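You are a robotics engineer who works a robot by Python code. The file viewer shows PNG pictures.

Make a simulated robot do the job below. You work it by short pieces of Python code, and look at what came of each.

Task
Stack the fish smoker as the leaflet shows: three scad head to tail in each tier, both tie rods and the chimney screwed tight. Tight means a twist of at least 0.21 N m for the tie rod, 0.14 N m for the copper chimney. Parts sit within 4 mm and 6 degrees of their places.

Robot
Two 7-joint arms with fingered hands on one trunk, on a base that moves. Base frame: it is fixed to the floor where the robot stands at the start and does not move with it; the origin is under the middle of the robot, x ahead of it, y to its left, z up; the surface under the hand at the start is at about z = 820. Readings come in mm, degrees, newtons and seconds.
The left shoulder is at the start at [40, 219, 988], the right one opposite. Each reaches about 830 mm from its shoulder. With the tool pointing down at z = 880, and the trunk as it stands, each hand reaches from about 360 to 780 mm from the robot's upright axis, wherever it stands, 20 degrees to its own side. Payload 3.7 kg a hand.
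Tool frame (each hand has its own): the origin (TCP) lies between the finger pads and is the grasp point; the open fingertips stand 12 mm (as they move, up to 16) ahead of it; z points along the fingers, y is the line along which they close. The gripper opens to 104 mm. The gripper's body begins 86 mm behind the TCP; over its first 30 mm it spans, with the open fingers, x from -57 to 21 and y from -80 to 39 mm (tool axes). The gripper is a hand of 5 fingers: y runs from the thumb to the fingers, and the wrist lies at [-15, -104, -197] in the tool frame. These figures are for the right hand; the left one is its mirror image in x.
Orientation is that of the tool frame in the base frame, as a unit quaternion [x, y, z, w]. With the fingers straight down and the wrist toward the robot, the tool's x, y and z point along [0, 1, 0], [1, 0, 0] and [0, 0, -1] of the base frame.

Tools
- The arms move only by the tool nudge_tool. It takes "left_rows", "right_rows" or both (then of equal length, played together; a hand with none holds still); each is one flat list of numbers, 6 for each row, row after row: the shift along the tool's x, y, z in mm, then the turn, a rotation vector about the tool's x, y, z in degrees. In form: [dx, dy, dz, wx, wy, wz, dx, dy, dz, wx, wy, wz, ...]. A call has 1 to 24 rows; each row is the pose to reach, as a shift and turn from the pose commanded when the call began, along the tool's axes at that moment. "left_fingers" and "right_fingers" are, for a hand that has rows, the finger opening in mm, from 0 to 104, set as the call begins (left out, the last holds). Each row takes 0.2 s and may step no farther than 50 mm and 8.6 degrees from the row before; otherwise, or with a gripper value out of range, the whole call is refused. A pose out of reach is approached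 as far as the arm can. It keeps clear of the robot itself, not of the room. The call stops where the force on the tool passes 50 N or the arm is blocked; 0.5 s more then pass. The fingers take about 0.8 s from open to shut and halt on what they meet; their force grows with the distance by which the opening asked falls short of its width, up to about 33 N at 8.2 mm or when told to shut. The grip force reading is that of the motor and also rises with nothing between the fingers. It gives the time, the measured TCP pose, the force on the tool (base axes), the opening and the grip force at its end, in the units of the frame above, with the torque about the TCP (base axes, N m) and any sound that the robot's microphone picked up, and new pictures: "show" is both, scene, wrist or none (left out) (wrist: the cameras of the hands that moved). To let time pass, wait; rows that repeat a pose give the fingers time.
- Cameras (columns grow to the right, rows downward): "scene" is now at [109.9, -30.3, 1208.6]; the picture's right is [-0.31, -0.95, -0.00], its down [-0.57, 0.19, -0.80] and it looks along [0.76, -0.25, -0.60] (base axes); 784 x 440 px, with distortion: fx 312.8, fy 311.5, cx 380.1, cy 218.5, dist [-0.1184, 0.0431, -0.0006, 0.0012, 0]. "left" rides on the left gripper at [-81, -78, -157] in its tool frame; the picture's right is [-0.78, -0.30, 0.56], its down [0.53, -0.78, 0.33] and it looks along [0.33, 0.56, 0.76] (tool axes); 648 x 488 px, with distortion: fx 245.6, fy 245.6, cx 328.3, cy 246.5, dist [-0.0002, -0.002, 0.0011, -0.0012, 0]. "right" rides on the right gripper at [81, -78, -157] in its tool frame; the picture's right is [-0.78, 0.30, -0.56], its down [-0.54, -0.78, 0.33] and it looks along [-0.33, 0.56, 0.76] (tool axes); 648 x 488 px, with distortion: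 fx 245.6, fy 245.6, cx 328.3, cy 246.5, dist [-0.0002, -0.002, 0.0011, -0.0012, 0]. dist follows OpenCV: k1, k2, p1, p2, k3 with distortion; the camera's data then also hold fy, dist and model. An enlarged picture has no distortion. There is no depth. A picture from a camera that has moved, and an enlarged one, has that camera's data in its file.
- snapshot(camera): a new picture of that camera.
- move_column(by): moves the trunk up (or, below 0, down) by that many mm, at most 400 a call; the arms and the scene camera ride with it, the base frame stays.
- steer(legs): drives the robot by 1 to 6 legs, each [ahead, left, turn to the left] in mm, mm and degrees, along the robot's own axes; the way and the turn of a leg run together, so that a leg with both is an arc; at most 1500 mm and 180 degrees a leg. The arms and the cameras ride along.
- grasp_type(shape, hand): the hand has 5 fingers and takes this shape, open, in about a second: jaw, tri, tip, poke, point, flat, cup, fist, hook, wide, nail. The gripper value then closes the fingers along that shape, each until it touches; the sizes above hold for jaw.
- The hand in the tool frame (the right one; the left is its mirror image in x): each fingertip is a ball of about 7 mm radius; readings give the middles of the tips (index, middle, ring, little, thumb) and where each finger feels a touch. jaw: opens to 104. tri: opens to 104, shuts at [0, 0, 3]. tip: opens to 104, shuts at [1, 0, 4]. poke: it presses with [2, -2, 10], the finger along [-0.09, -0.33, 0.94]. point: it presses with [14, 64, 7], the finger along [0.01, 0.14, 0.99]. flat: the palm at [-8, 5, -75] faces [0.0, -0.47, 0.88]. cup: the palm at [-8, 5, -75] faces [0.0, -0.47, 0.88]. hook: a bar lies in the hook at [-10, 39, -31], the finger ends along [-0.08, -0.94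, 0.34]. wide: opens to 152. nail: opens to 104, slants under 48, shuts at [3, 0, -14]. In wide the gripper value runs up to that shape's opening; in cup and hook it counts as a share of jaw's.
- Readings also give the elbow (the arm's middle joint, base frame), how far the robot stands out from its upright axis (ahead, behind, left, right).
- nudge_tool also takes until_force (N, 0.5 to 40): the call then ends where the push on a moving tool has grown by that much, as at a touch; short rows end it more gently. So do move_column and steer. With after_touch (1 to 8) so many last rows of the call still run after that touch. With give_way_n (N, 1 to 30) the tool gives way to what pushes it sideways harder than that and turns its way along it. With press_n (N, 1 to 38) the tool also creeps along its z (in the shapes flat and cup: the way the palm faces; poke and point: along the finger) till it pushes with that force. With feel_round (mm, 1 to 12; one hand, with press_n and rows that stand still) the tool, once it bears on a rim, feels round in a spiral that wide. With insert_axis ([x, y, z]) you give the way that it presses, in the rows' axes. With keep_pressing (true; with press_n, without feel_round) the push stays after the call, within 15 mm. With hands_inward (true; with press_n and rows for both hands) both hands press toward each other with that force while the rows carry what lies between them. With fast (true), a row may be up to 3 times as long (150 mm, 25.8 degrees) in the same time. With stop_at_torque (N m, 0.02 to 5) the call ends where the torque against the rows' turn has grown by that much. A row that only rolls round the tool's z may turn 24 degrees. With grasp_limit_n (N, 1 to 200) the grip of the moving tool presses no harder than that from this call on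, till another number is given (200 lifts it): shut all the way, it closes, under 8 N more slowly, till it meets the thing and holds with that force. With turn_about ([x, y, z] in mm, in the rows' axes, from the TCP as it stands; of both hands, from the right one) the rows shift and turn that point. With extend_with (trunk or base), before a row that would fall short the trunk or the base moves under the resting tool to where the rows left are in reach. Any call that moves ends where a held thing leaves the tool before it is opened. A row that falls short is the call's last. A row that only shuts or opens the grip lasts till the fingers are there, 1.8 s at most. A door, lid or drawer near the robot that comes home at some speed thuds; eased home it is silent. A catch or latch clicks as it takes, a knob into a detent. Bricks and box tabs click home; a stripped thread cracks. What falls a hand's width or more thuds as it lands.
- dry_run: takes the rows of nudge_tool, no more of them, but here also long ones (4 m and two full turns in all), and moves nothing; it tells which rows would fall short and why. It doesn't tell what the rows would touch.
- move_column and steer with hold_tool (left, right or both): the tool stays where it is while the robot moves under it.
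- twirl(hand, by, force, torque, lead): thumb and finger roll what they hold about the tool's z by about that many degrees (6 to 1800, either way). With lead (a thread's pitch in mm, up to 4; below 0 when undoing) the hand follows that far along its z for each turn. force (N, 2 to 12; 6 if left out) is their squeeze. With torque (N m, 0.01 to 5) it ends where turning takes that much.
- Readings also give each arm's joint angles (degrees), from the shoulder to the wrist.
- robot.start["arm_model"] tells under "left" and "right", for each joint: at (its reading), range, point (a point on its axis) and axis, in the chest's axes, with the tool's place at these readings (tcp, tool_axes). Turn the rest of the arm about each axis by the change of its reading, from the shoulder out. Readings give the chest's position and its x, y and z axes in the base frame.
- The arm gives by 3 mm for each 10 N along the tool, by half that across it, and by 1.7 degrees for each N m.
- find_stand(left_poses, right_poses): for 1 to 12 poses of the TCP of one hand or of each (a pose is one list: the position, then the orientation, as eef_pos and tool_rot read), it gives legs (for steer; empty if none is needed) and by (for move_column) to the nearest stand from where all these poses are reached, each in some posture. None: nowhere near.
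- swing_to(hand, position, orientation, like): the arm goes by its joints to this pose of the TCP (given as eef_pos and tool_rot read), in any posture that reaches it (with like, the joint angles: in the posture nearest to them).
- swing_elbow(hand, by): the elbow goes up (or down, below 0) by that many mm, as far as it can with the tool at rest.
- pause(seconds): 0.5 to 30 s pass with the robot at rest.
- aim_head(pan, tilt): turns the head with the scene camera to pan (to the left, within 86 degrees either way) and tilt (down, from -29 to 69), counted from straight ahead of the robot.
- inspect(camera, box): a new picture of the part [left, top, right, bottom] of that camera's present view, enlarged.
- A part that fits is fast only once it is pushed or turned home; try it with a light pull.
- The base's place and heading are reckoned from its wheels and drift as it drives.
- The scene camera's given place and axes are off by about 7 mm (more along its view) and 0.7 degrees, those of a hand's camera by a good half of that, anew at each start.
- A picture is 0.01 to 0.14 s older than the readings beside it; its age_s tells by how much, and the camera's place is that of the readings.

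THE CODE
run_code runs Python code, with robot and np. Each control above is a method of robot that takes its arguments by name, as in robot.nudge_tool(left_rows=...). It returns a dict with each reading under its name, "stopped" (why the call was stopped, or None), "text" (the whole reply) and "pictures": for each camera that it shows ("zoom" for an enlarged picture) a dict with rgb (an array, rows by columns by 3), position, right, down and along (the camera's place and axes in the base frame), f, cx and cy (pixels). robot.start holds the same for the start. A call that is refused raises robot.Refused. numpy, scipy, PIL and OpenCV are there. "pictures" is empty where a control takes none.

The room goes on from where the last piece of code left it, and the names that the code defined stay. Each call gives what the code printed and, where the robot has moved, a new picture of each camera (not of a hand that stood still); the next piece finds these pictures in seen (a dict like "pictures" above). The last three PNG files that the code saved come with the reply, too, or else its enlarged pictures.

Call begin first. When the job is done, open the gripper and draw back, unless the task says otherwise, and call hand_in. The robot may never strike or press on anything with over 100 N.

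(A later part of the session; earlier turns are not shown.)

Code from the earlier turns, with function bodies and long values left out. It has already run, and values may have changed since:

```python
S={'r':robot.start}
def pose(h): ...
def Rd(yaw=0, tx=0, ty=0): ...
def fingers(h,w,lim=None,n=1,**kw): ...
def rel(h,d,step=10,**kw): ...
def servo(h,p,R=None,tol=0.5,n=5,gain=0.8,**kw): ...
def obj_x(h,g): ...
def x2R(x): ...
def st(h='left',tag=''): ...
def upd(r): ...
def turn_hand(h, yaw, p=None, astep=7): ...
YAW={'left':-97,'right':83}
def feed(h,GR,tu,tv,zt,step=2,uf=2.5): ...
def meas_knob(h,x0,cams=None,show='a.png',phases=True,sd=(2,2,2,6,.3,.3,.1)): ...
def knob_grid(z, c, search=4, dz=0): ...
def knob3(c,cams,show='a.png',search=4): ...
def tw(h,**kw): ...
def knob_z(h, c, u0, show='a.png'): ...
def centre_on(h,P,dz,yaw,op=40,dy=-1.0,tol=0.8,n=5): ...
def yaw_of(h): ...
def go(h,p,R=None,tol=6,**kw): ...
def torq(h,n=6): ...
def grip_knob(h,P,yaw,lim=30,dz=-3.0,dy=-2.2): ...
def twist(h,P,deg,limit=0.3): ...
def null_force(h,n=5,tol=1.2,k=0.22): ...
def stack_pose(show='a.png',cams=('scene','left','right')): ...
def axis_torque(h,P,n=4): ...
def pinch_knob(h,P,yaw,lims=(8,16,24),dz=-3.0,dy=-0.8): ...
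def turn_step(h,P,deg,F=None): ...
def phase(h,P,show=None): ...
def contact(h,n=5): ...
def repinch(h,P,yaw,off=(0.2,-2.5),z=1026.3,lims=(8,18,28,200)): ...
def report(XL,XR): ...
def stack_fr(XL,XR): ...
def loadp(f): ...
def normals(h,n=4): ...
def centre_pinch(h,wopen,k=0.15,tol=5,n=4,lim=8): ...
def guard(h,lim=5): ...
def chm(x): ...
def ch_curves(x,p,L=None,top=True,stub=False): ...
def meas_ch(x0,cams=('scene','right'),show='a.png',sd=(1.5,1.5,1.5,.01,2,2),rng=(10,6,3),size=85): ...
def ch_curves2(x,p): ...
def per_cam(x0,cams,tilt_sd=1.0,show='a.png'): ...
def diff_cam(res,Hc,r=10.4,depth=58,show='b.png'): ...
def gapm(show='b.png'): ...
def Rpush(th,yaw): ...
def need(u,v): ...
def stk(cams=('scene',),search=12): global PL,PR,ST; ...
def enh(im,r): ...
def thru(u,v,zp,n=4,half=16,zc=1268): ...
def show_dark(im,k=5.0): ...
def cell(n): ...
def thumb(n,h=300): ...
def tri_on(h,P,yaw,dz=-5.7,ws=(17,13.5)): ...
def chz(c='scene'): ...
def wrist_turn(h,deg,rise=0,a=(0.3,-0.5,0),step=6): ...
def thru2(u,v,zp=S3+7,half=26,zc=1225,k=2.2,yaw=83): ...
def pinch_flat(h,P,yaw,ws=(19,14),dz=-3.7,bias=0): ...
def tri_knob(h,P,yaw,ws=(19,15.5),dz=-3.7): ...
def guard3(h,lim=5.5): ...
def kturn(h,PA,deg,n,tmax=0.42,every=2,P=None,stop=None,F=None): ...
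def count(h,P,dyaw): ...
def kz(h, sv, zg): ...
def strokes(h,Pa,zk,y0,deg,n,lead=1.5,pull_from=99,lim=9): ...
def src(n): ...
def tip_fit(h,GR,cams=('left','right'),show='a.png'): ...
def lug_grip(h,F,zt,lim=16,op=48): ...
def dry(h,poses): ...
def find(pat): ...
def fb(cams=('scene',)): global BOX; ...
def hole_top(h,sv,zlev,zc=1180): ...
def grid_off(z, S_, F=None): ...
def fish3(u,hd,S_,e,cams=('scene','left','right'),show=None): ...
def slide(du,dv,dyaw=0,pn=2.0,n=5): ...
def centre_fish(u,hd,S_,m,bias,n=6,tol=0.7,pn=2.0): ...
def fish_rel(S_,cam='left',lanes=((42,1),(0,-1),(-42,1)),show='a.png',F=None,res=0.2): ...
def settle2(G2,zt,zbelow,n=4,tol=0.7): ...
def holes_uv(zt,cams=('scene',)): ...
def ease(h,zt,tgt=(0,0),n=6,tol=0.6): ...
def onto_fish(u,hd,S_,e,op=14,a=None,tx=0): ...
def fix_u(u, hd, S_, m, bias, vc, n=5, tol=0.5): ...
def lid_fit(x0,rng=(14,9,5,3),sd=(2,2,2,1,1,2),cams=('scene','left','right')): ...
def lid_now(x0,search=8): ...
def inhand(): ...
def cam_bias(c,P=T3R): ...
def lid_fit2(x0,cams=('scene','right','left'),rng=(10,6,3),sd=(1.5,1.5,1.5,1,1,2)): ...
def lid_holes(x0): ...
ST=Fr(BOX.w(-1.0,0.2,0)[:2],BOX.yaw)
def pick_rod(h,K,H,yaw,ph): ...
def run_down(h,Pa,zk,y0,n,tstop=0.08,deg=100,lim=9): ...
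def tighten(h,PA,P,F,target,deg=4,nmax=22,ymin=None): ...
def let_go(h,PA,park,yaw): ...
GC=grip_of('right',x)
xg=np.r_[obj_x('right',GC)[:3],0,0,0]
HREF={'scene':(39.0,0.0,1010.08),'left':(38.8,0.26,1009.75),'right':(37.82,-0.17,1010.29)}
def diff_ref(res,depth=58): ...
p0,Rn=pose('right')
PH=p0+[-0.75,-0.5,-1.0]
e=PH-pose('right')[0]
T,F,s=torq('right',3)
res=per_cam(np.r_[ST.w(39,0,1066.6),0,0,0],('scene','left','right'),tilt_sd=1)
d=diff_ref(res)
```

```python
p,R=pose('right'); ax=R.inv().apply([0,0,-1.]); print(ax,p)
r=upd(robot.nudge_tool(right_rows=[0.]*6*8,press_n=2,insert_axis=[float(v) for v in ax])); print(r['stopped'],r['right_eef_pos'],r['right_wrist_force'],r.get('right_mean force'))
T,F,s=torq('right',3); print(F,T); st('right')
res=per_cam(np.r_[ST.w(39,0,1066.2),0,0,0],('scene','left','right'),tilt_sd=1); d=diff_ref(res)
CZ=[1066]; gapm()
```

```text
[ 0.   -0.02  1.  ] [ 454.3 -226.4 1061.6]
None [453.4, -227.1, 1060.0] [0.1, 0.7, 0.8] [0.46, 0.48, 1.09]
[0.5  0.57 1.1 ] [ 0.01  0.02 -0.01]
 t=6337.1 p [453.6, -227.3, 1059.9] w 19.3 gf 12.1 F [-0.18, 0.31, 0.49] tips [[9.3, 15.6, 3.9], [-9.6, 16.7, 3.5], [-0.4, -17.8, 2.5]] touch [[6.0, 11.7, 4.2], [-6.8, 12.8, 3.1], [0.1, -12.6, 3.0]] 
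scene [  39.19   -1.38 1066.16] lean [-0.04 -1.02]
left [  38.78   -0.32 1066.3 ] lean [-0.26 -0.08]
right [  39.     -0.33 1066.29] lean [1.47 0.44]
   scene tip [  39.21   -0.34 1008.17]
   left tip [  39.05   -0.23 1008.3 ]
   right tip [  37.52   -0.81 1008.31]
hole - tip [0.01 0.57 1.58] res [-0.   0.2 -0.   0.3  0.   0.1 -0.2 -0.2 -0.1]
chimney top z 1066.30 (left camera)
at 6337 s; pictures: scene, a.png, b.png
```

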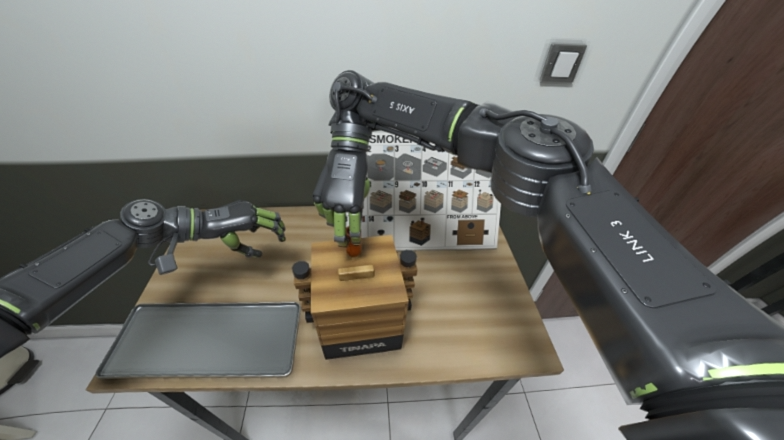

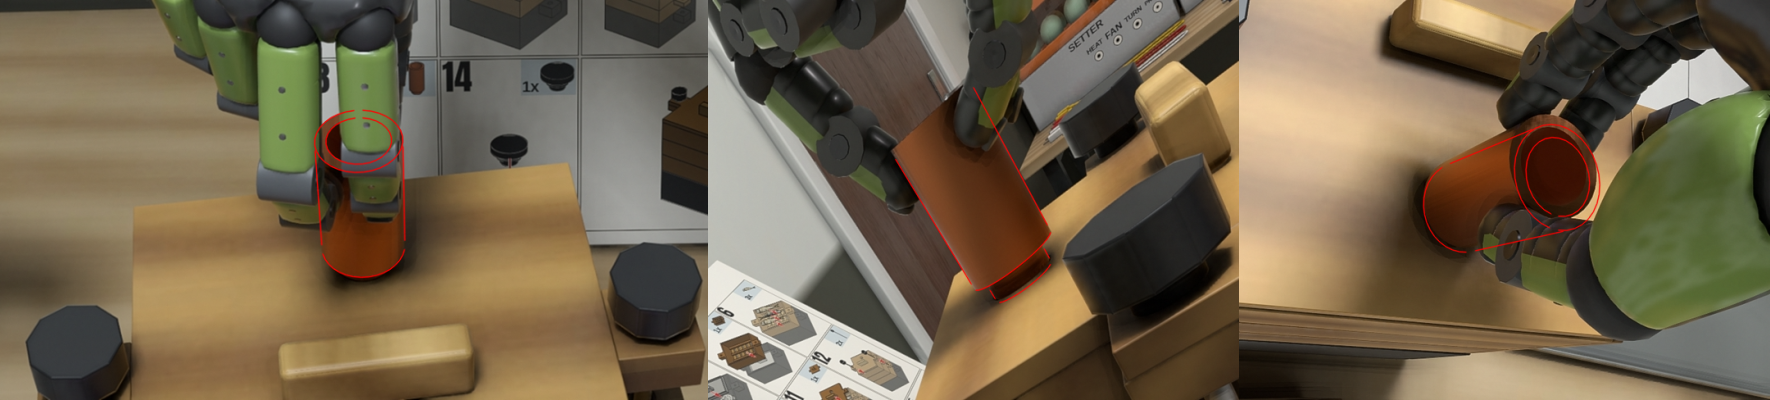

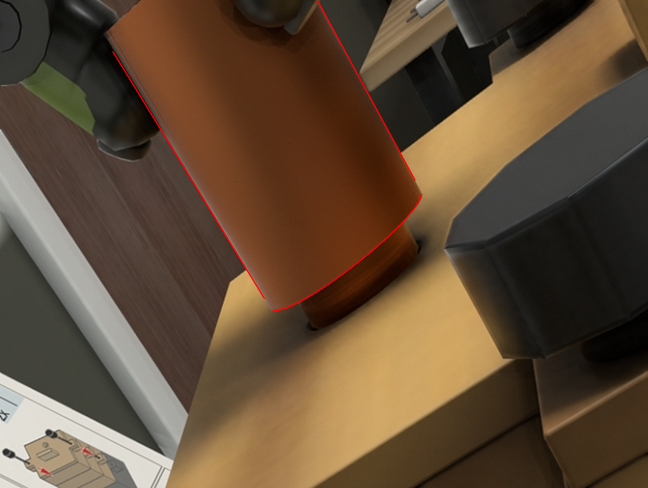

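```python
print(GC[0])
def vturn(h,Pax,deg,F=None,press=2,tq=None,dz=0):
    p,R=pose(h); ax=R.inv().apply([0,0,-1.]); a=R.inv().apply(np.r_[Pax[:2],p[2]-3]-p)
    d=np.zeros(3)
    if F is not None and np.linalg.norm(F[:2])>0.9: d=np.r_[np.clip(F[:2]*0.25,-1,1),0]
    d=R.inv().apply(d+[0,0,dz]); n=max(1,int(np.ceil(abs(deg)/3)))
    rows=[float(x) for k in range(1,n+1) for x in (*(d*k/n),*(ax*deg*k/n))]
    kw=dict(press_n=press,insert_axis=[float(v) for v in ax]) if press else dict(stop_at_torque=tq or 0.15)
    r=upd(robot.nudge_tool(**{h+'_rows':rows},turn_about=[float(v) for v in a],**kw))
    Ta,F,T=axis_torque(h,np.r_[Pax[:2],p[2]],3)
    print('yaw %.1f'%yaw_of(h),'T %.3f'%Ta,'F',np.round(F,1),'Txy',np.round(T[:2],2),pose(h)[0],'gf',S['r'][h+'_finger_force'],r['stopped'] or ''); return Ta,F
PAX=ST.w(38.8,0.2,1060)
F=None
for k in range(7):
    Ta,F=vturn('right',PAX,12,F)
    if np.linalg.norm(F[:2])>4 or Ta>0.08: break
print(S['r']['right_joint angles']); gapm()
```

```text
[-1.46  2.1  -6.48]
yaw 147.9 T 0.003 F [1.5 0.3 2.6] Txy [-0.01 -0.03] [ 451.8 -228.3 1057.1] gf 11.2 
yaw 136.2 T 0.018 F [2.1 0.9 0.3] Txy [-0.02 -0.01] [ 452.9 -227.7 1058.6] gf 12.5 
yaw 124.1 T 0.025 F [2.9 1.3 2. ] Txy [-0.01 -0.02] [ 452.2 -226.  1057.8] gf 13.0 
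yaw 112.3 T 0.044 F [0.7 0.2 0.9] Txy [ 0.   -0.01] [ 452.3 -225.7 1057.9] gf 11.8 
yaw 100.2 T 0.047 F [1.6 0.3 1.2] Txy [ 0.02 -0.01] [ 451.7 -226.7 1057.8] gf 10.6 
yaw 88.2 T 0.024 F [2.  0.5 0.3] Txy [-0.02 -0.02] [ 451.1 -226.5 1057.8] gf 11.9 
yaw 76.0 T 0.032 F [-0.3  0.8  0.8] Txy [-0.01  0.01] [ 451.5 -226.4 1057.6] gf 12.0 
[108.7, 32.9, -113.1, 95.1, -57.4, 40.7, 151.6]
chimney top z 1065.52 (left camera)
at 6354 s; pictures: scene, right, b.png
```

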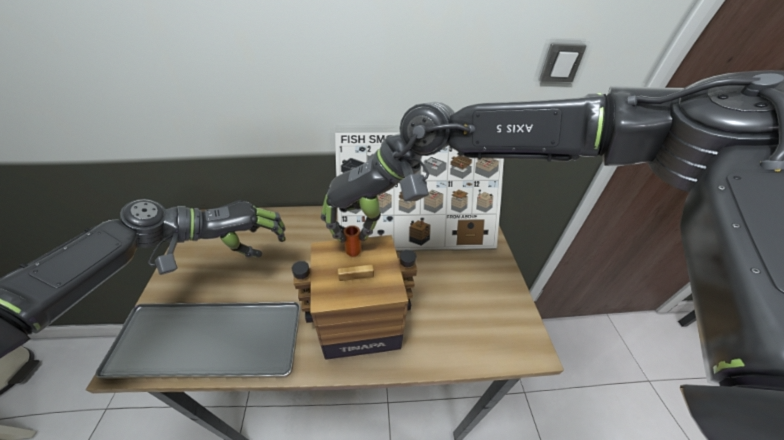

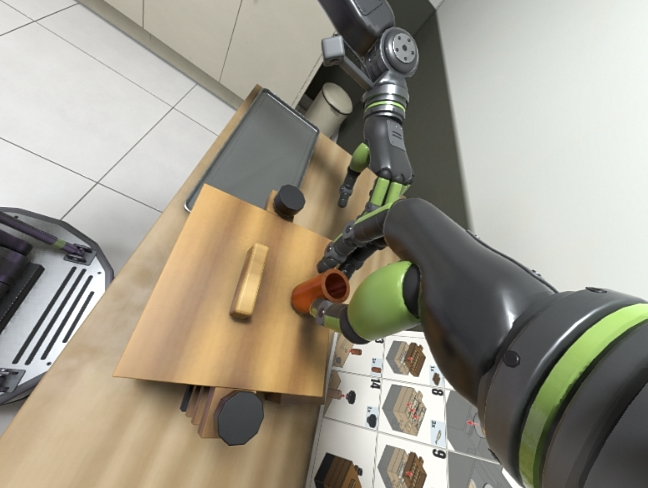

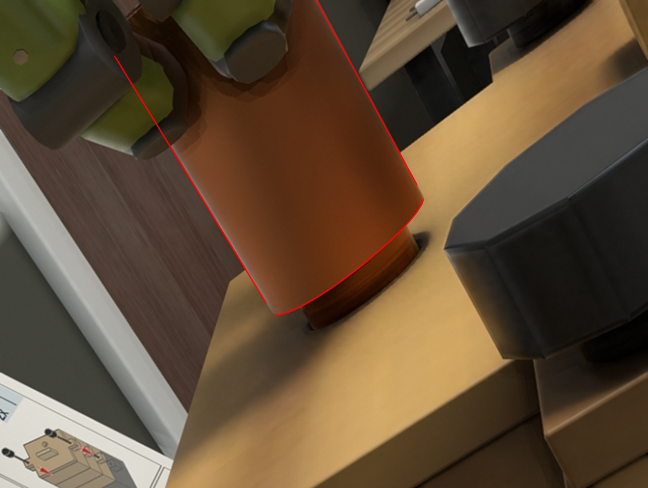

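```python
upd(robot.nudge_tool(right_rows=[0.]*6*2,right_fingers=28,grasp_limit_n=200)); fingers('right',46,lim=200); st('right')
rel('right',[0,0,35],step=5,until_force=2); YAW['right']=76
turn_hand('right',115,p=np.array([PAX[0],PAX[1],1095]))
upd(robot.grasp_type(shape='tip',hand='right')); fingers('right',44); upd(robot.pause(seconds=0.5))
xc=np.r_[PAX[:2],1065.5,0,0,0]
res=per_cam(xc,('scene','left','right'),tilt_sd=1)
gapm(); print(S['r']['right_joint angles'])
```

```text
right w 44.2 gf 0.1 F [0.4, -0.8, -0.3] p [450.7, -225.4, 1056.9] tips [[8.0, 29.3, 4.3], [-9.6, 30.1, 4.2], [-24.4, -8.0, -55.9], [-35.8, -8.0, -61.8], [-0.2, -30.9, 2.2]] [] None
 t=6356.1 p [450.7, -225.4, 1056.9] w 44.2 gf 0.1 F [0.01, 0.04, 0.14] tips [[8.0, 29.3, 4.3], [-9.6, 30.1, 4.2], [-0.2, -30.9, 2.2]] touch None 
right w 42.7 gf 0.2 F [1.3, -1.1, -0.1] p [453.1, -223.1, 1095.1] tips [[0.2, 29.4, 3.1], [-8.8, -3.7, -48.3], [-25.3, -7.1, -54.5], [-37.1, -8.2, -60.9], [-0.4, -30.7, 3.2]] [] None
scene [  39.6    -0.12 1065.14] lean [0.14 0.01]
left [  38.7     0.31 1065.61] lean [-0.2   0.05]
right [  38.39    0.51 1065.78] lean [-0.08  0.01]
chimney top z 1065.52 (left camera)
[101.5, 23.5, -98.6, 72.4, -44.1, 75.4, 108.5]
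at 6364 s; pictures: scene, right, a.png, b.png
```

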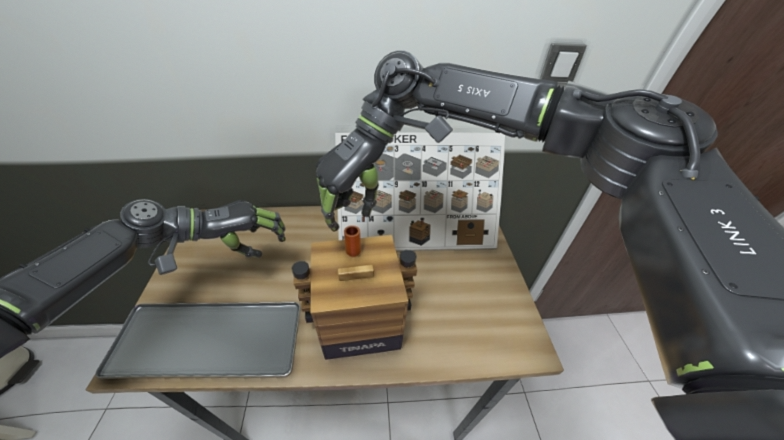

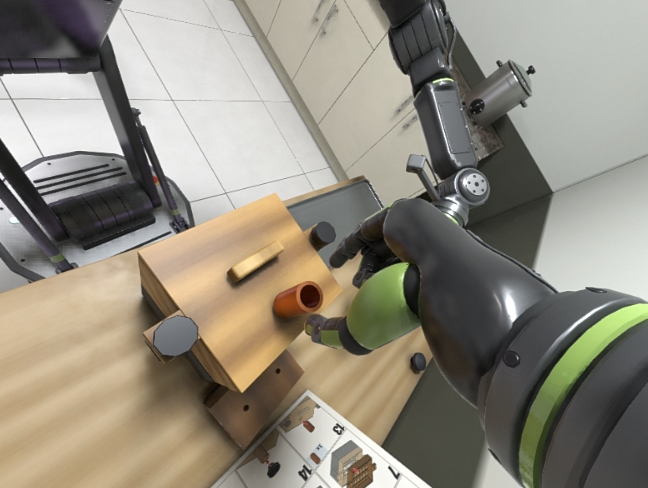

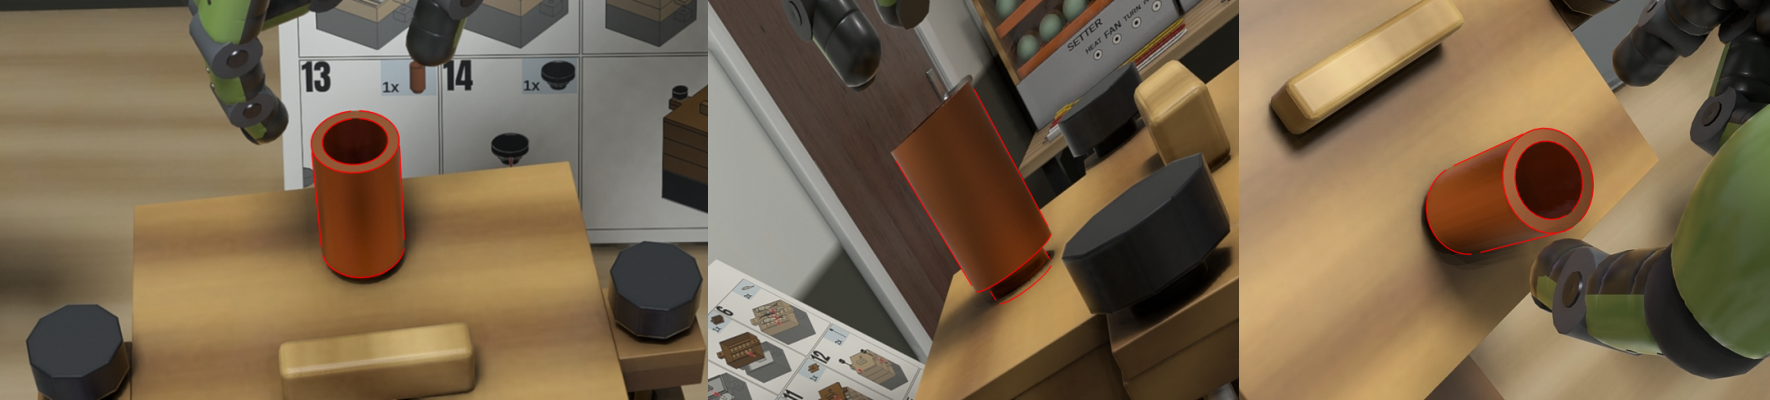

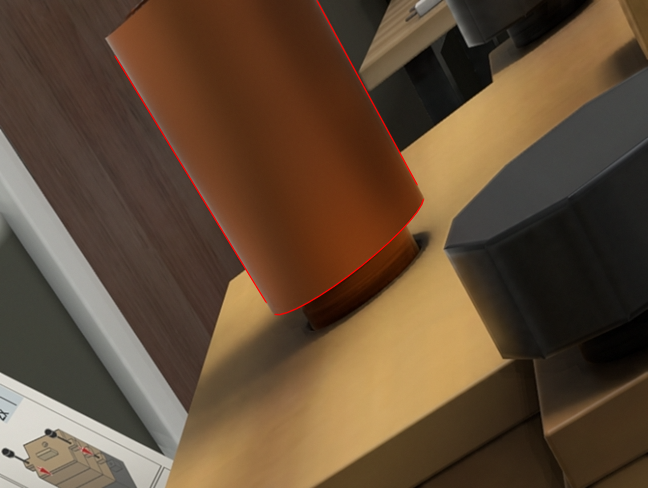

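```python
PC=res['right'][1][:3].copy(); R=Rd(115); c=PC-R.apply([0.2,-0.5,0]); c[2]=1058.5
go('right',c+[0,0,8],R,step=4,until_force=2); servo('right',c,R,tol=0.6,n=6,until_force=2)
upd(robot.nudge_tool(right_rows=[0.]*6*4,right_fingers=0,grasp_limit_n=5)); contact('right',3); ok,F=guard('right')
if np.linalg.norm(F)<3:
    upd(robot.nudge_tool(right_rows=[0.]*6,grasp_limit_n=200,right_fingers=24))
    tw('right',by=300,force=6,lead=2.7); gapm()
```

```text
right servo n=5 err [0.09 0.51 0.2 ] ang 0.24
  tips [[0.1, 16.4, 4.7], [-0.1, -19.9, 3.2]] normal angles to +x [10.9  1.9] dz [-0.7 -0.3] w 19.8 gf 5.2 F [-0.7, 0.1, -0.1]
  F tool [ 0.1  0.9 -0.6] Tz -0.03 [ 452.5 -222.8 1058.2] gf 4.9 [[0.1, 16.4], [-0.1, -19.9]]
right [451.9, -223.0, 1055.0] F [0.13, 0.09, 0.19] T [-0.02, 0.0, -0.06] w 27.0 ['fingers rolled: 299.0', 'strokes: 8'] None
chimney top z 1063.25 (left camera)
at 6392 s; pictures: scene, right, b.png
```

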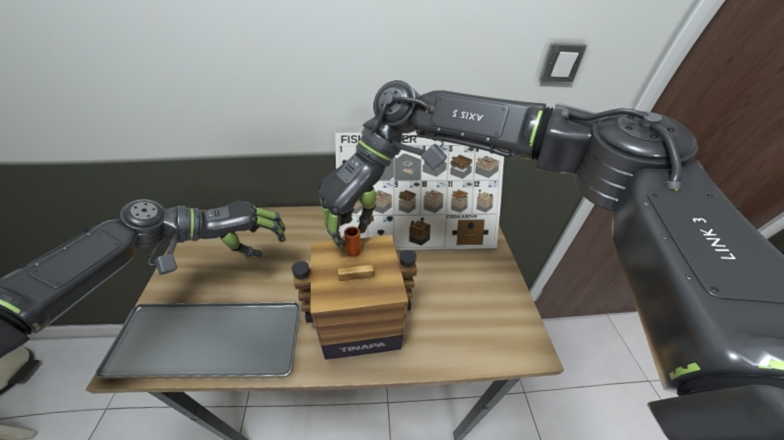

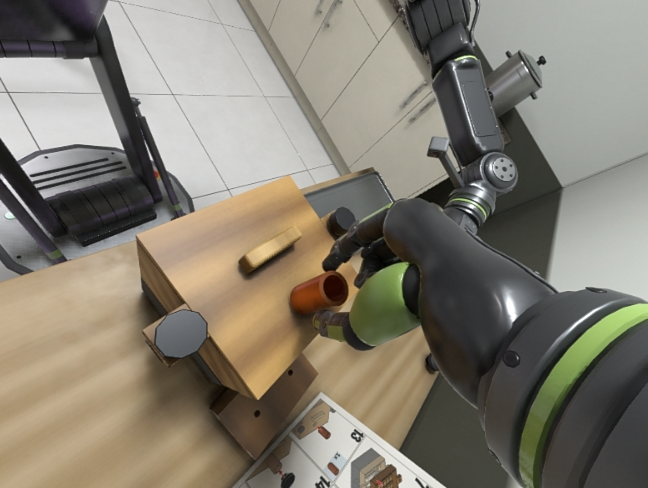

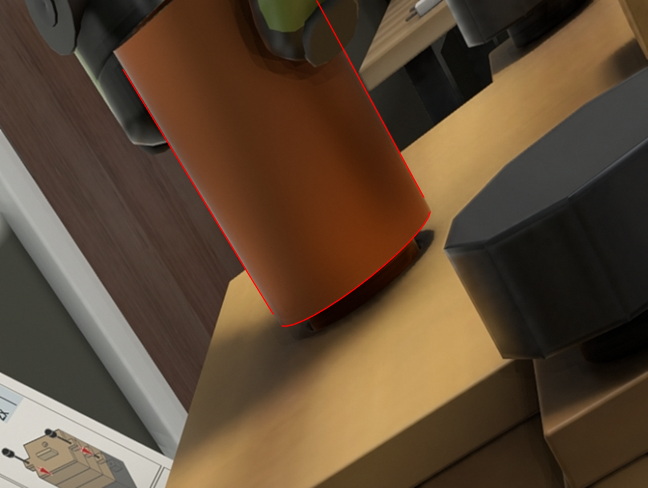

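```python
c[2]=1056; servo('right',c,R,tol=0.8,n=4,until_force=2)
tw('right',by=320,force=6,lead=2.7); gapm('a.png')
```

```text
right servo n=1 err [-0.51 -0.19  0.4 ] ang 0.18
right [451.3, -223.2, 1055.1] F [0.24, -0.1, -0.02] T [-0.01, 0.01, 0.06] w 27.6 ['fingers rolled: 323.0', 'strokes: 9'] None
chimney top z 1060.91 (left camera)
at 6413 s; pictures: scene, a.png
```

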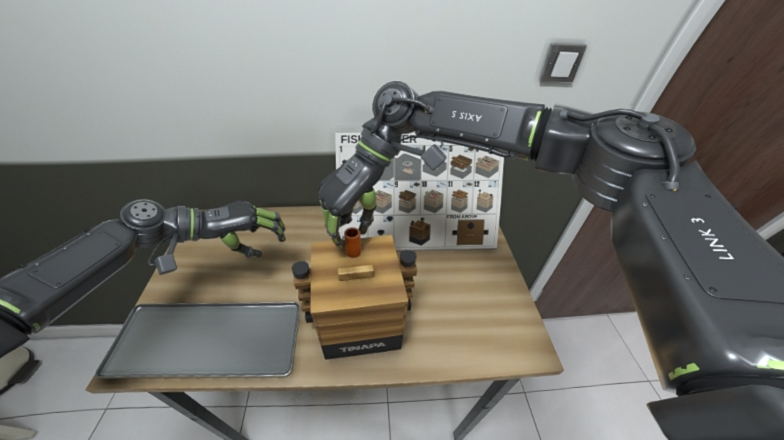

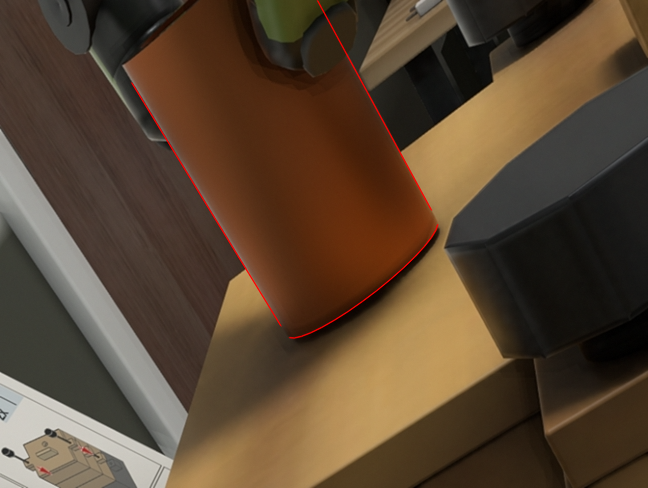

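```python
tw('right',by=45,force=6,lead=2.7); gapm('a.png')
fingers('right',46); rel('right',[0,0,30],step=5,until_force=2)
YAW['right']=115; turn_hand('right',145,p=np.array([PC[0],PC[1],1088]))
upd(robot.grasp_type(shape='tri',hand='right')); fingers('right',46,lim=200); upd(robot.pause(seconds=0.5))
xc=np.r_[PC[0],PC[1],1060.7,0,0,0]; res=per_cam(xc,('right',),tilt_sd=.01,show='b.png'); PC=res['right'][1][:3].copy()
R=Rd(145); c=PC-R.apply([0.2,0.7,0]); c[2]=1053.5
go('right',c+[0,0,8],R,step=4,until_force=2); servo('right',c,R,tol=0.6,n=6,until_force=2)
upd(robot.nudge_tool(right_rows=[0.]*6*4,right_fingers=0,grasp_limit_n=6)); st('right'); ok,F=guard3('right'); print(S['r']['right_joint angles'])
```

```text
right [451.1, -223.1, 1054.8] F [1.22, -1.08, 0.04] T [-0.05, 0.02, 0.0] w 28.9 ['fingers rolled: 44.0', 'strokes: 2'] None
chimney top z 1060.54 (left camera)
right w 44.1 gf 0.1 F [-1.6, 0.1, -0.2] p [451.0, -223.1, 1054.8] tips [[0.6, 29.5, 3.8], [-8.0, -3.8, -46.6], [-24.8, -7.3, -56.3], [-36.0, -7.8, -61.9], [-0.3, -30.5, 3.3]] [] None
right at [ 454.1 -224.1 1085.1] err [ 3.1 -1.   0.3] ang 0.00 q [100.3, 23.2, -98.7, 71.9, -44.7, 75.2, 107.8] F [0.0, -0.5, 0.0]
right w 44.8 gf 0.0 F [0.1, 0.4, 0.0] p [451.6, -221.8, 1086.7] tips [[7.6, 30.1, 3.5], [-9.0, 30.0, 4.0], [-25.9, -7.1, -54.3], [-36.0, -7.8, -61.9], [-0.2, -29.6, 3.4]] [] None
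right [  37.83    1.15 1060.05] lean [-0. -0.]
right servo n=5 err [ 1.83  0.54 -0.1 ] ang 0.38
 t=6436.6 p [453.9, -222.7, 1053.3] w 21.2 gf 5.6 F [0.04, 0.23, 0.14] tips [[9.3, 17.5, 4.2], [-8.0, 15.5, 2.7], [-0.2, -19.2, 2.8]] touch [[7.2, 13.2, 3.9], [-5.7, 11.2, 3.3], [-0.7, -12.9, 3.3]] 
  F tool [-1.6 -0.1 -0.2] Tz 0.00 [ 453.9 -222.9 1053.3] w 21.3 gf 6.5 [[7.2, 17.7], [-9.3, 16.4], [-0.2, -19.2]] [True, True, True]
[94.9, 11.9, -97.0, 54.9, -46.3, 95.5, 78.7]
at 6438 s; pictures: scene, right, a.png, b.png
```

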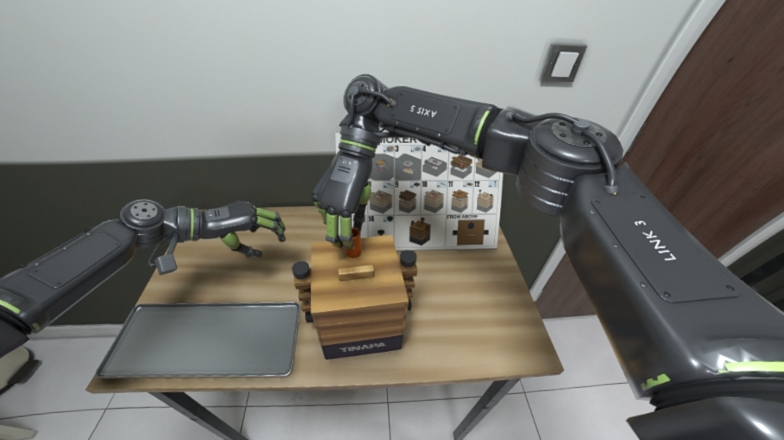

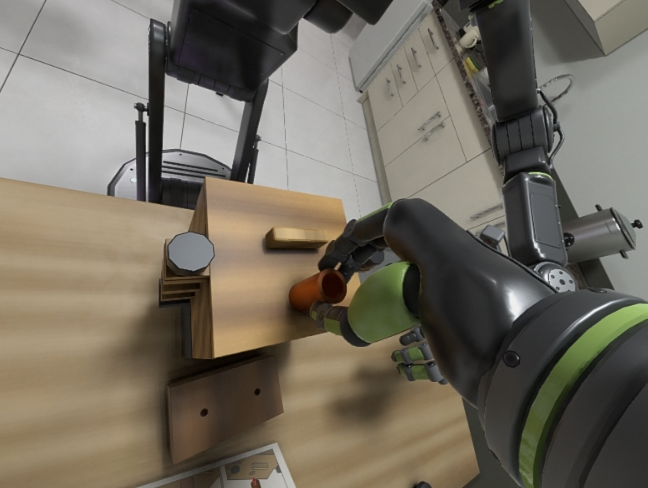

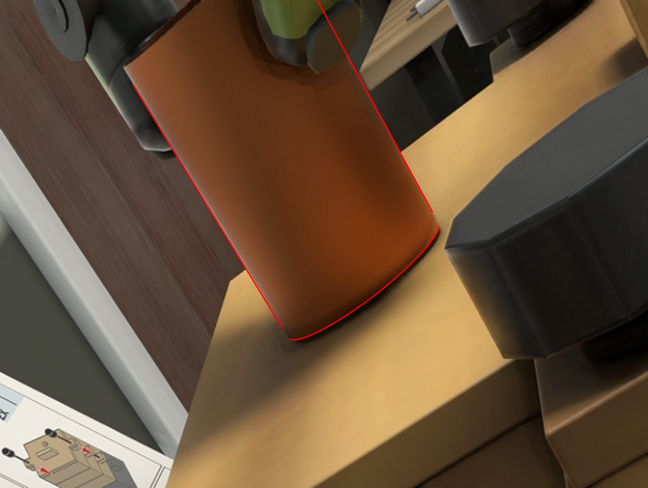

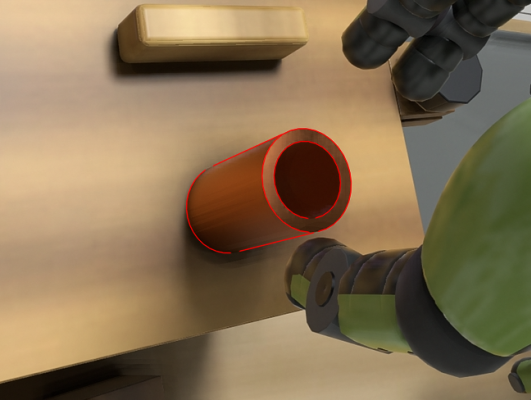

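```python
def ccen(h,n=4):
    P=[]
    for k in range(n):
        r=upd(robot.nudge_tool(**{h+'_rows':[0.]*6})); t=r.get(h+'_touch')
        if t and all(t[i] for i in (0,1,4)): P.append([t[i][:2] for i in (0,1,4)])
    if not P: print('no three touches'); return None
    P=np.mean(P,0); A=2*(P[1:]-P[0]); b=(P[1:]**2).sum(1)-(P[0]**2).sum(); c_=np.linalg.solve(A,b)
    print('  touches',np.round(P,1).tolist(),'centre',np.round(c_,1),'r %.1f'%np.linalg.norm(P[0]-c_),'F',r[h+'_wrist_force'],'gf',r[h+'_finger_force'],'w',r[h+'_gripper_width']); return c_
cc=ccen('right'); p,R=pose('right')
c2=p+R.apply([cc[0]-0.1,cc[1]-0.3,0]); c2[2]=1053.5; print(c2-p,c2-c)
fingers('right',38,lim=200)
servo('right',c2,Rd(145),tol=0.5,n=7,gain=0.9,until_force=2)
upd(robot.nudge_tool(right_rows=[0.]*6*4,right_fingers=0,grasp_limit_n=6)); cc=ccen('right'); ok,F=guard3('right')
```

```text
touches [[7.0, 12.8], [-6.0, 11.0], [1.1, -12.4]] centre [2.1 0.7] r 13.1 F [0.8, 1.5, -0.1] gf 6.3 w 21.3
[-1.44 -1.42  0.2 ] [-0.02 -0.88  0.  ]
right w 38.5 gf 0.0 F [-0.7, -0.9, 0.2] p [454.1, -223.1, 1053.5] tips [[9.4, 25.9, 4.1], [-9.2, 26.4, 4.0], [-24.9, -6.8, -56.8], [-35.9, -9.1, -64.5], [-0.9, -26.2, 3.5]] [] None
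right servo n=6 err [1.54 0.62 0.5 ] ang 0.45
  touches [[5.8, 13.0], [-5.8, 10.8], [1.0, -14.1]] centre [ 2.3 -0.3] r 13.8 F [0.4, 0.5, -0.9] gf 4.4 w 21.5
  F tool [-0.1 -0.1  0.3] Tz 0.01 [ 454.  -223.5 1053.7] w 21.5 gf 4.3 [[9.3, 17.6], [-8.6, 15.5], [-0.4, -19.8]] [True, True, True]
at 6448 s; pictures: scene
```

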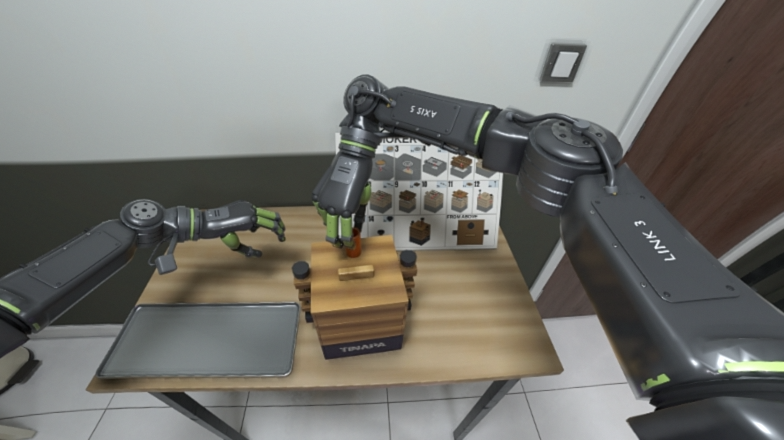

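```python
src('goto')
p,R=pose('right'); c2=p+R.apply([2.0,0,0]); c2[2]=1053.5
fingers('right',38,lim=200)
for k in range(6):
    p,R=pose('right'); e=R.inv().apply(c2-p); print(np.round(e,1))
    if np.linalg.norm(e[:2])<0.5: break
    upd(robot.nudge_tool(right_rows=[float(v) for v in (*(np.clip(e*0.8,-1.5,1.5)),0,0,0)]*2))
print(pose('right')[0]-c2)
```

```text
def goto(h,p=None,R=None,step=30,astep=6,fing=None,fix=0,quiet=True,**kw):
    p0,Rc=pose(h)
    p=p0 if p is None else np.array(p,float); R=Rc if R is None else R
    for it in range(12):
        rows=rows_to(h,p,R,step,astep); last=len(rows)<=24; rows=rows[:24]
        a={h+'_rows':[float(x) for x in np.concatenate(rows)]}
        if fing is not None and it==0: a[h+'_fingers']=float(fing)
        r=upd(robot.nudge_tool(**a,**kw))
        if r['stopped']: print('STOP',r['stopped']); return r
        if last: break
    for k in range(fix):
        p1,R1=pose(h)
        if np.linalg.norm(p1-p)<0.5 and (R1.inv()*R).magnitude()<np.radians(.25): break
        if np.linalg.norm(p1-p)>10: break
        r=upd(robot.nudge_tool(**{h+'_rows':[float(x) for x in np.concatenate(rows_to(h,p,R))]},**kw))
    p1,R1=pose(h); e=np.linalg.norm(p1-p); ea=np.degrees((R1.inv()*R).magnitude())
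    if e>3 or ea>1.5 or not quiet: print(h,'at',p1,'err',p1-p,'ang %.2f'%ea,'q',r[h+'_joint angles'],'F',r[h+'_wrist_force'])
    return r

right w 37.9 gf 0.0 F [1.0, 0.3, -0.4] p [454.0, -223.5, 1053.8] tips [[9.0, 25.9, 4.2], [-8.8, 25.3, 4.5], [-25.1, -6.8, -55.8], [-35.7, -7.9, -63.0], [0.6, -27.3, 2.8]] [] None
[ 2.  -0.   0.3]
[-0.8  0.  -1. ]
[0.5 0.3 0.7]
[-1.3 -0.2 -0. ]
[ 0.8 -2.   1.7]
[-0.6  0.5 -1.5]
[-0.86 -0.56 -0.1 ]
at 6453 s; pictures: scene, right
```

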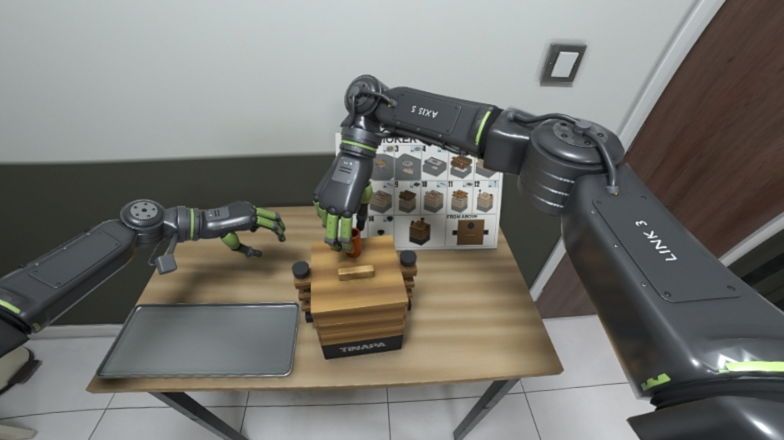

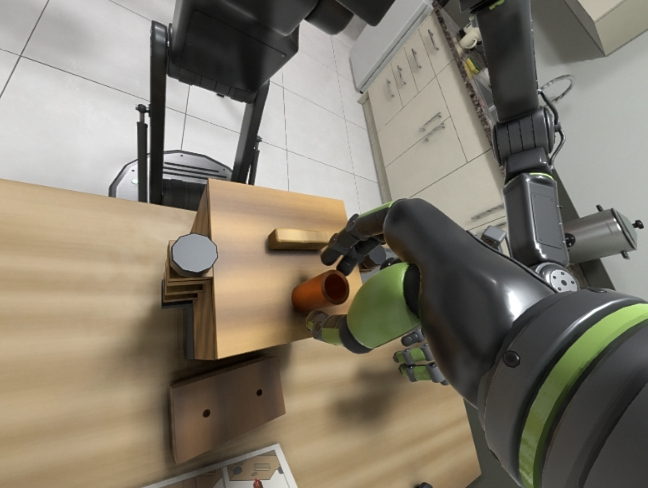

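```python
upd(robot.nudge_tool(right_rows=[0.]*6*4,right_fingers=0,grasp_limit_n=6)); cc=ccen('right'); ok,F=guard3('right')
if cc is not None and abs(cc[0])<1.5:
    upd(robot.nudge_tool(right_rows=[0.]*6*3,right_fingers=16,grasp_limit_n=200)); cc=ccen('right'); ok,F=guard3('right')
```

```text
touches [[5.9, 10.7], [-6.2, 12.1], [0.9, -13.9]] centre [-1.5 -0.6] r 13.5 F [-0.2, 0.3, -0.5] gf 6.5 w 18.9
  F tool [-0.5  0.3 -0.3] Tz 0.01 [ 451.8 -225.7 1053.5] w 18.9 gf 5.6 [[8.9, 15.0], [-8.6, 16.8], [0.2, -20.2]] [True, True, True]
at 6457 s; pictures: scene, right
```

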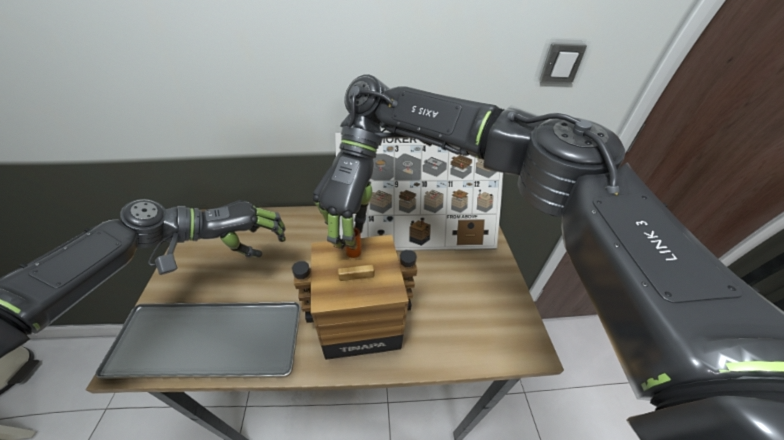

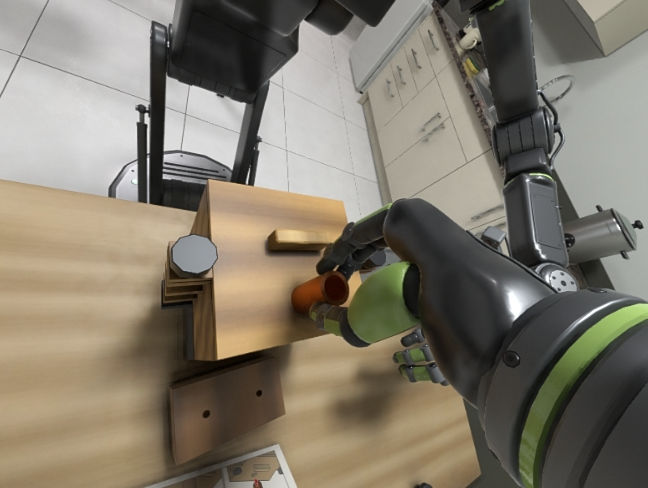

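```python
p,R=pose('right'); c2=p+R.apply([-2.0,0,0])
fingers('right',36,lim=200)
for k in range(8):
    p,R=pose('right'); e=R.inv().apply(c2-p); print(np.round(e,1))
    if abs(e[0])<0.6 and abs(e[1])<1.0 and abs(e[2])<1.5: break
    upd(robot.nudge_tool(right_rows=[float(v) for v in (*(np.clip(e*0.55,-1.2,1.2)),0,0,0)]*3))
upd(robot.nudge_tool(right_rows=[0.]*6*4,right_fingers=0,grasp_limit_n=6)); cc=ccen('right'); ok,F=guard3('right')
if cc is not None and -0.6<cc[0]<1.6:
    upd(robot.nudge_tool(right_rows=[0.]*6*3,right_fingers=16,grasp_limit_n=200)); cc=ccen('right'); ok,F=guard3('right')
```

```text
right w 36.6 gf 0.0 F [-0.3, -0.3, 1.2] p [452.0, -225.8, 1053.4] tips [[8.9, 26.0, 3.7], [-8.8, 25.8, 4.2], [-25.1, -8.3, -58.7], [-35.5, -8.3, -63.7], [0.6, -26.1, 2.6]] [] None
[-2.   0.2 -0.1]
[ 0.2  0.8 -0.1]
  touches [[6.2, 12.7], [-5.8, 12.1], [0.0, -12.9]] centre [0.8 0.5] r 13.4 F [1.6, 1.6, -0.1] gf 6.3 w 21.7
  F tool [-2.  -0.7 -0.6] Tz -0.01 [ 452.4 -225.3 1053. ] w 21.7 gf 5.8 [[8.8, 16.9], [-8.5, 15.7], [-0.1, -19.4]] [True, True, True]
  touches [[5.5, 12.8], [-5.8, 12.2], [0.2, -12.7]] centre [0.5 0.5] r 13.2 F [1.3, 1.9, 0.0] gf 7.1 w 18.6
  F tool [-1.7 -1.1  0.3] Tz 0.01 [ 453.2 -225.2 1053.6] w 18.6 gf 7.9 [[9.6, 16.5], [-9.1, 15.5], [0.0, -18.9]] [True, True, True]
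at 6467 s; pictures: scene
```

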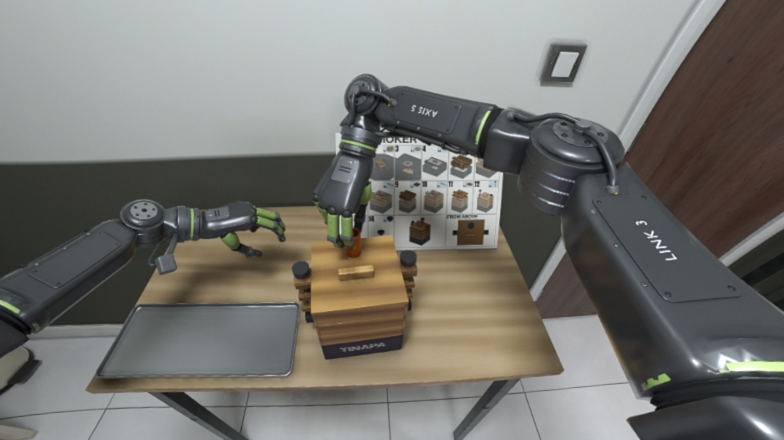

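```python
p,R=pose('right'); PA=p+R.apply([0.5,0.3,0])
for k in range(14):
    Ta,F=turn_step('right',PA,4,F if np.linalg.norm(F)>1.5 else None)
    if Ta>0.08 or np.linalg.norm(F)>5: break
ccen('right'); gapm()
```

```text
yaw 141.3 T 0.012 (raw 0.013) F [0.7 0.2 0.1] gf 11.7 tips [[8.8, 16.1], [-0.7, -18.5]] 
yaw 137.3 T 0.016 (raw 0.015) F [-1.3 -0.4 -0.3] gf 11.3 tips [[9.0, 17.5], [0.2, -18.4]] 
yaw 133.2 T 0.028 (raw 0.030) F [ 1.3 -2.4  0.1] gf 12.9 tips [[9.3, 16.5], [-0.7, -19.9]] 
yaw 129.3 T 0.038 (raw 0.038) F [-0.9 -0.4  1. ] gf 9.7 tips [[9.6, 16.2], [0.5, -18.4]] 
yaw 125.1 T -0.013 (raw -0.015) F [-2.4  0.1  0.4] gf 9.9 tips [[8.6, 16.7], [0.4, -17.6]] 
yaw 121.1 T 0.024 (raw 0.023) F [-1.1  1.5 -0.1] gf 11.4 tips [[8.9, 16.9], [0.4, -17.6]] 
yaw 117.0 T 0.034 (raw 0.030) F [-1.9  0.2 -0.2] gf 8.6 tips [[9.4, 17.3], [-0.4, -19.1]] 
yaw 113.2 T 0.044 (raw 0.042) F [-0.9  0.2  0.3] gf 9.5 tips [[8.3, 16.3], [-0.4, -19.1]] 
yaw 109.3 T 0.044 (raw 0.040) F [-2.4 -0.1 -0.2] gf 12.7 tips [[8.6, 17.5], [0.3, -17.9]] 
yaw 105.2 T 0.019 (raw 0.018) F [-0.4  0.5 -0.1] gf 10.5 tips [[8.5, 16.6], [-0.5, -20.0]] 
yaw 101.2 T 0.009 (raw 0.013) F [ 2.   0.2 -0. ] gf 10.4 tips [[8.6, 16.1], [0.8, -18.7]] 
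yaw 97.2 T 0.025 (raw 0.025) F [-0.2 -0.6 -0.2] gf 12.4 tips [[9.0, 16.3], [-0.6, -18.1]] 
yaw 93.4 T 0.024 (raw 0.022) F [-0.4  0.7 -0.5] gf 10.1 tips [[9.2, 16.7], [0.2, -17.6]] 
yaw 89.4 T 0.018 (raw 0.015) F [-2.4  1.1 -0.3] gf 11.5 tips [[9.2, 16.7], [0.2, -17.6]] 
  touches [[6.1, 12.8], [-6.1, 11.2], [-0.0, -13.1]] centre [1.6 0.2] r 13.4 F [-2.4, 0.4, 1.0] gf 10.4 w 18.5
chimney top z 1059.75 (left camera)
at 6508 s; pictures: scene, right, b.png
```

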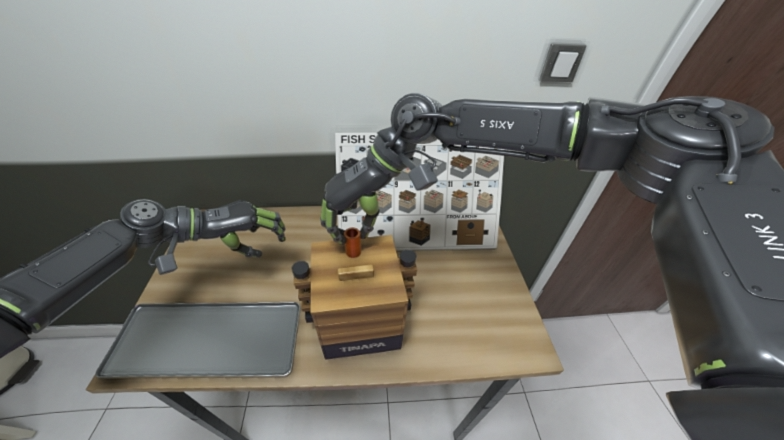

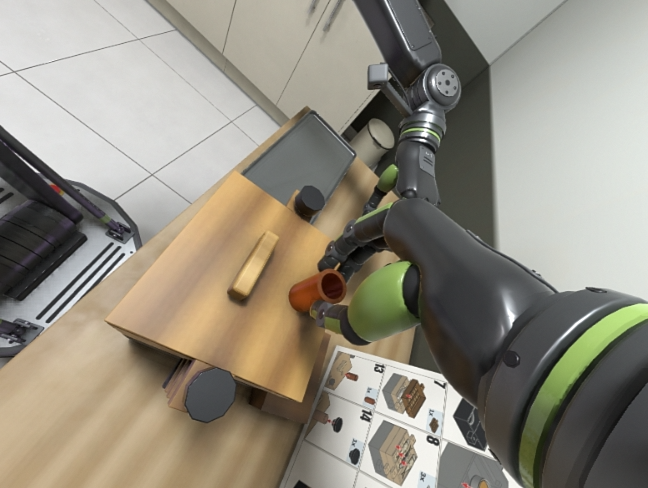

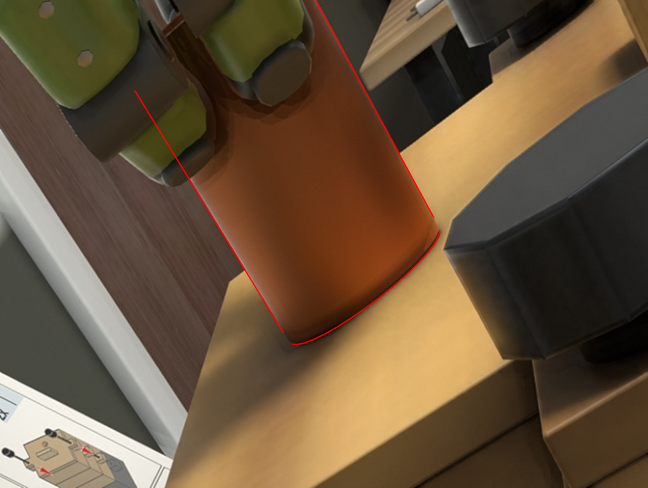

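```python
for k in range(4):
    Ta,F=turn_step('right',PA,4,F if np.linalg.norm(F)>1.5 else None)
    if Ta>0.08 or np.linalg.norm(F)>5: break
ccen('right'); gapm(); print(S['r']['right_joint angles'])
```

```text
yaw 85.3 T 0.032 (raw 0.030) F [-1.6  1.  -0.4] gf 9.4 tips [[9.2, 16.7], [-0.2, -18.9]] 
yaw 81.4 T 0.021 (raw 0.020) F [-0.8  0.8 -0.2] gf 8.3 tips [[9.2, 16.7], [-0.2, -18.9]] 
yaw 77.1 T 0.018 (raw 0.018) F [ 1.4  0.3 -1.4] gf 8.1 tips [[9.9, 16.6], [-0.6, -18.9]] 
yaw 73.2 T 0.001 (raw 0.000) F [ 1.6 -0.4 -1.6] gf 6.8 tips [[9.1, 16.9], [0.6, -19.0]] 
  touches [[6.3, 13.1], [-6.0, 11.1], [0.0, -13.1]] centre [2.  0.3] r 13.5 F [1.3, 1.0, -0.1] gf 6.5 w 18.4
chimney top z 1059.78 (left camera)
[109.6, 31.8, -114.3, 95.4, -60.2, 40.1, 157.0]
at 6521 s; pictures: scene, right, b.png
```

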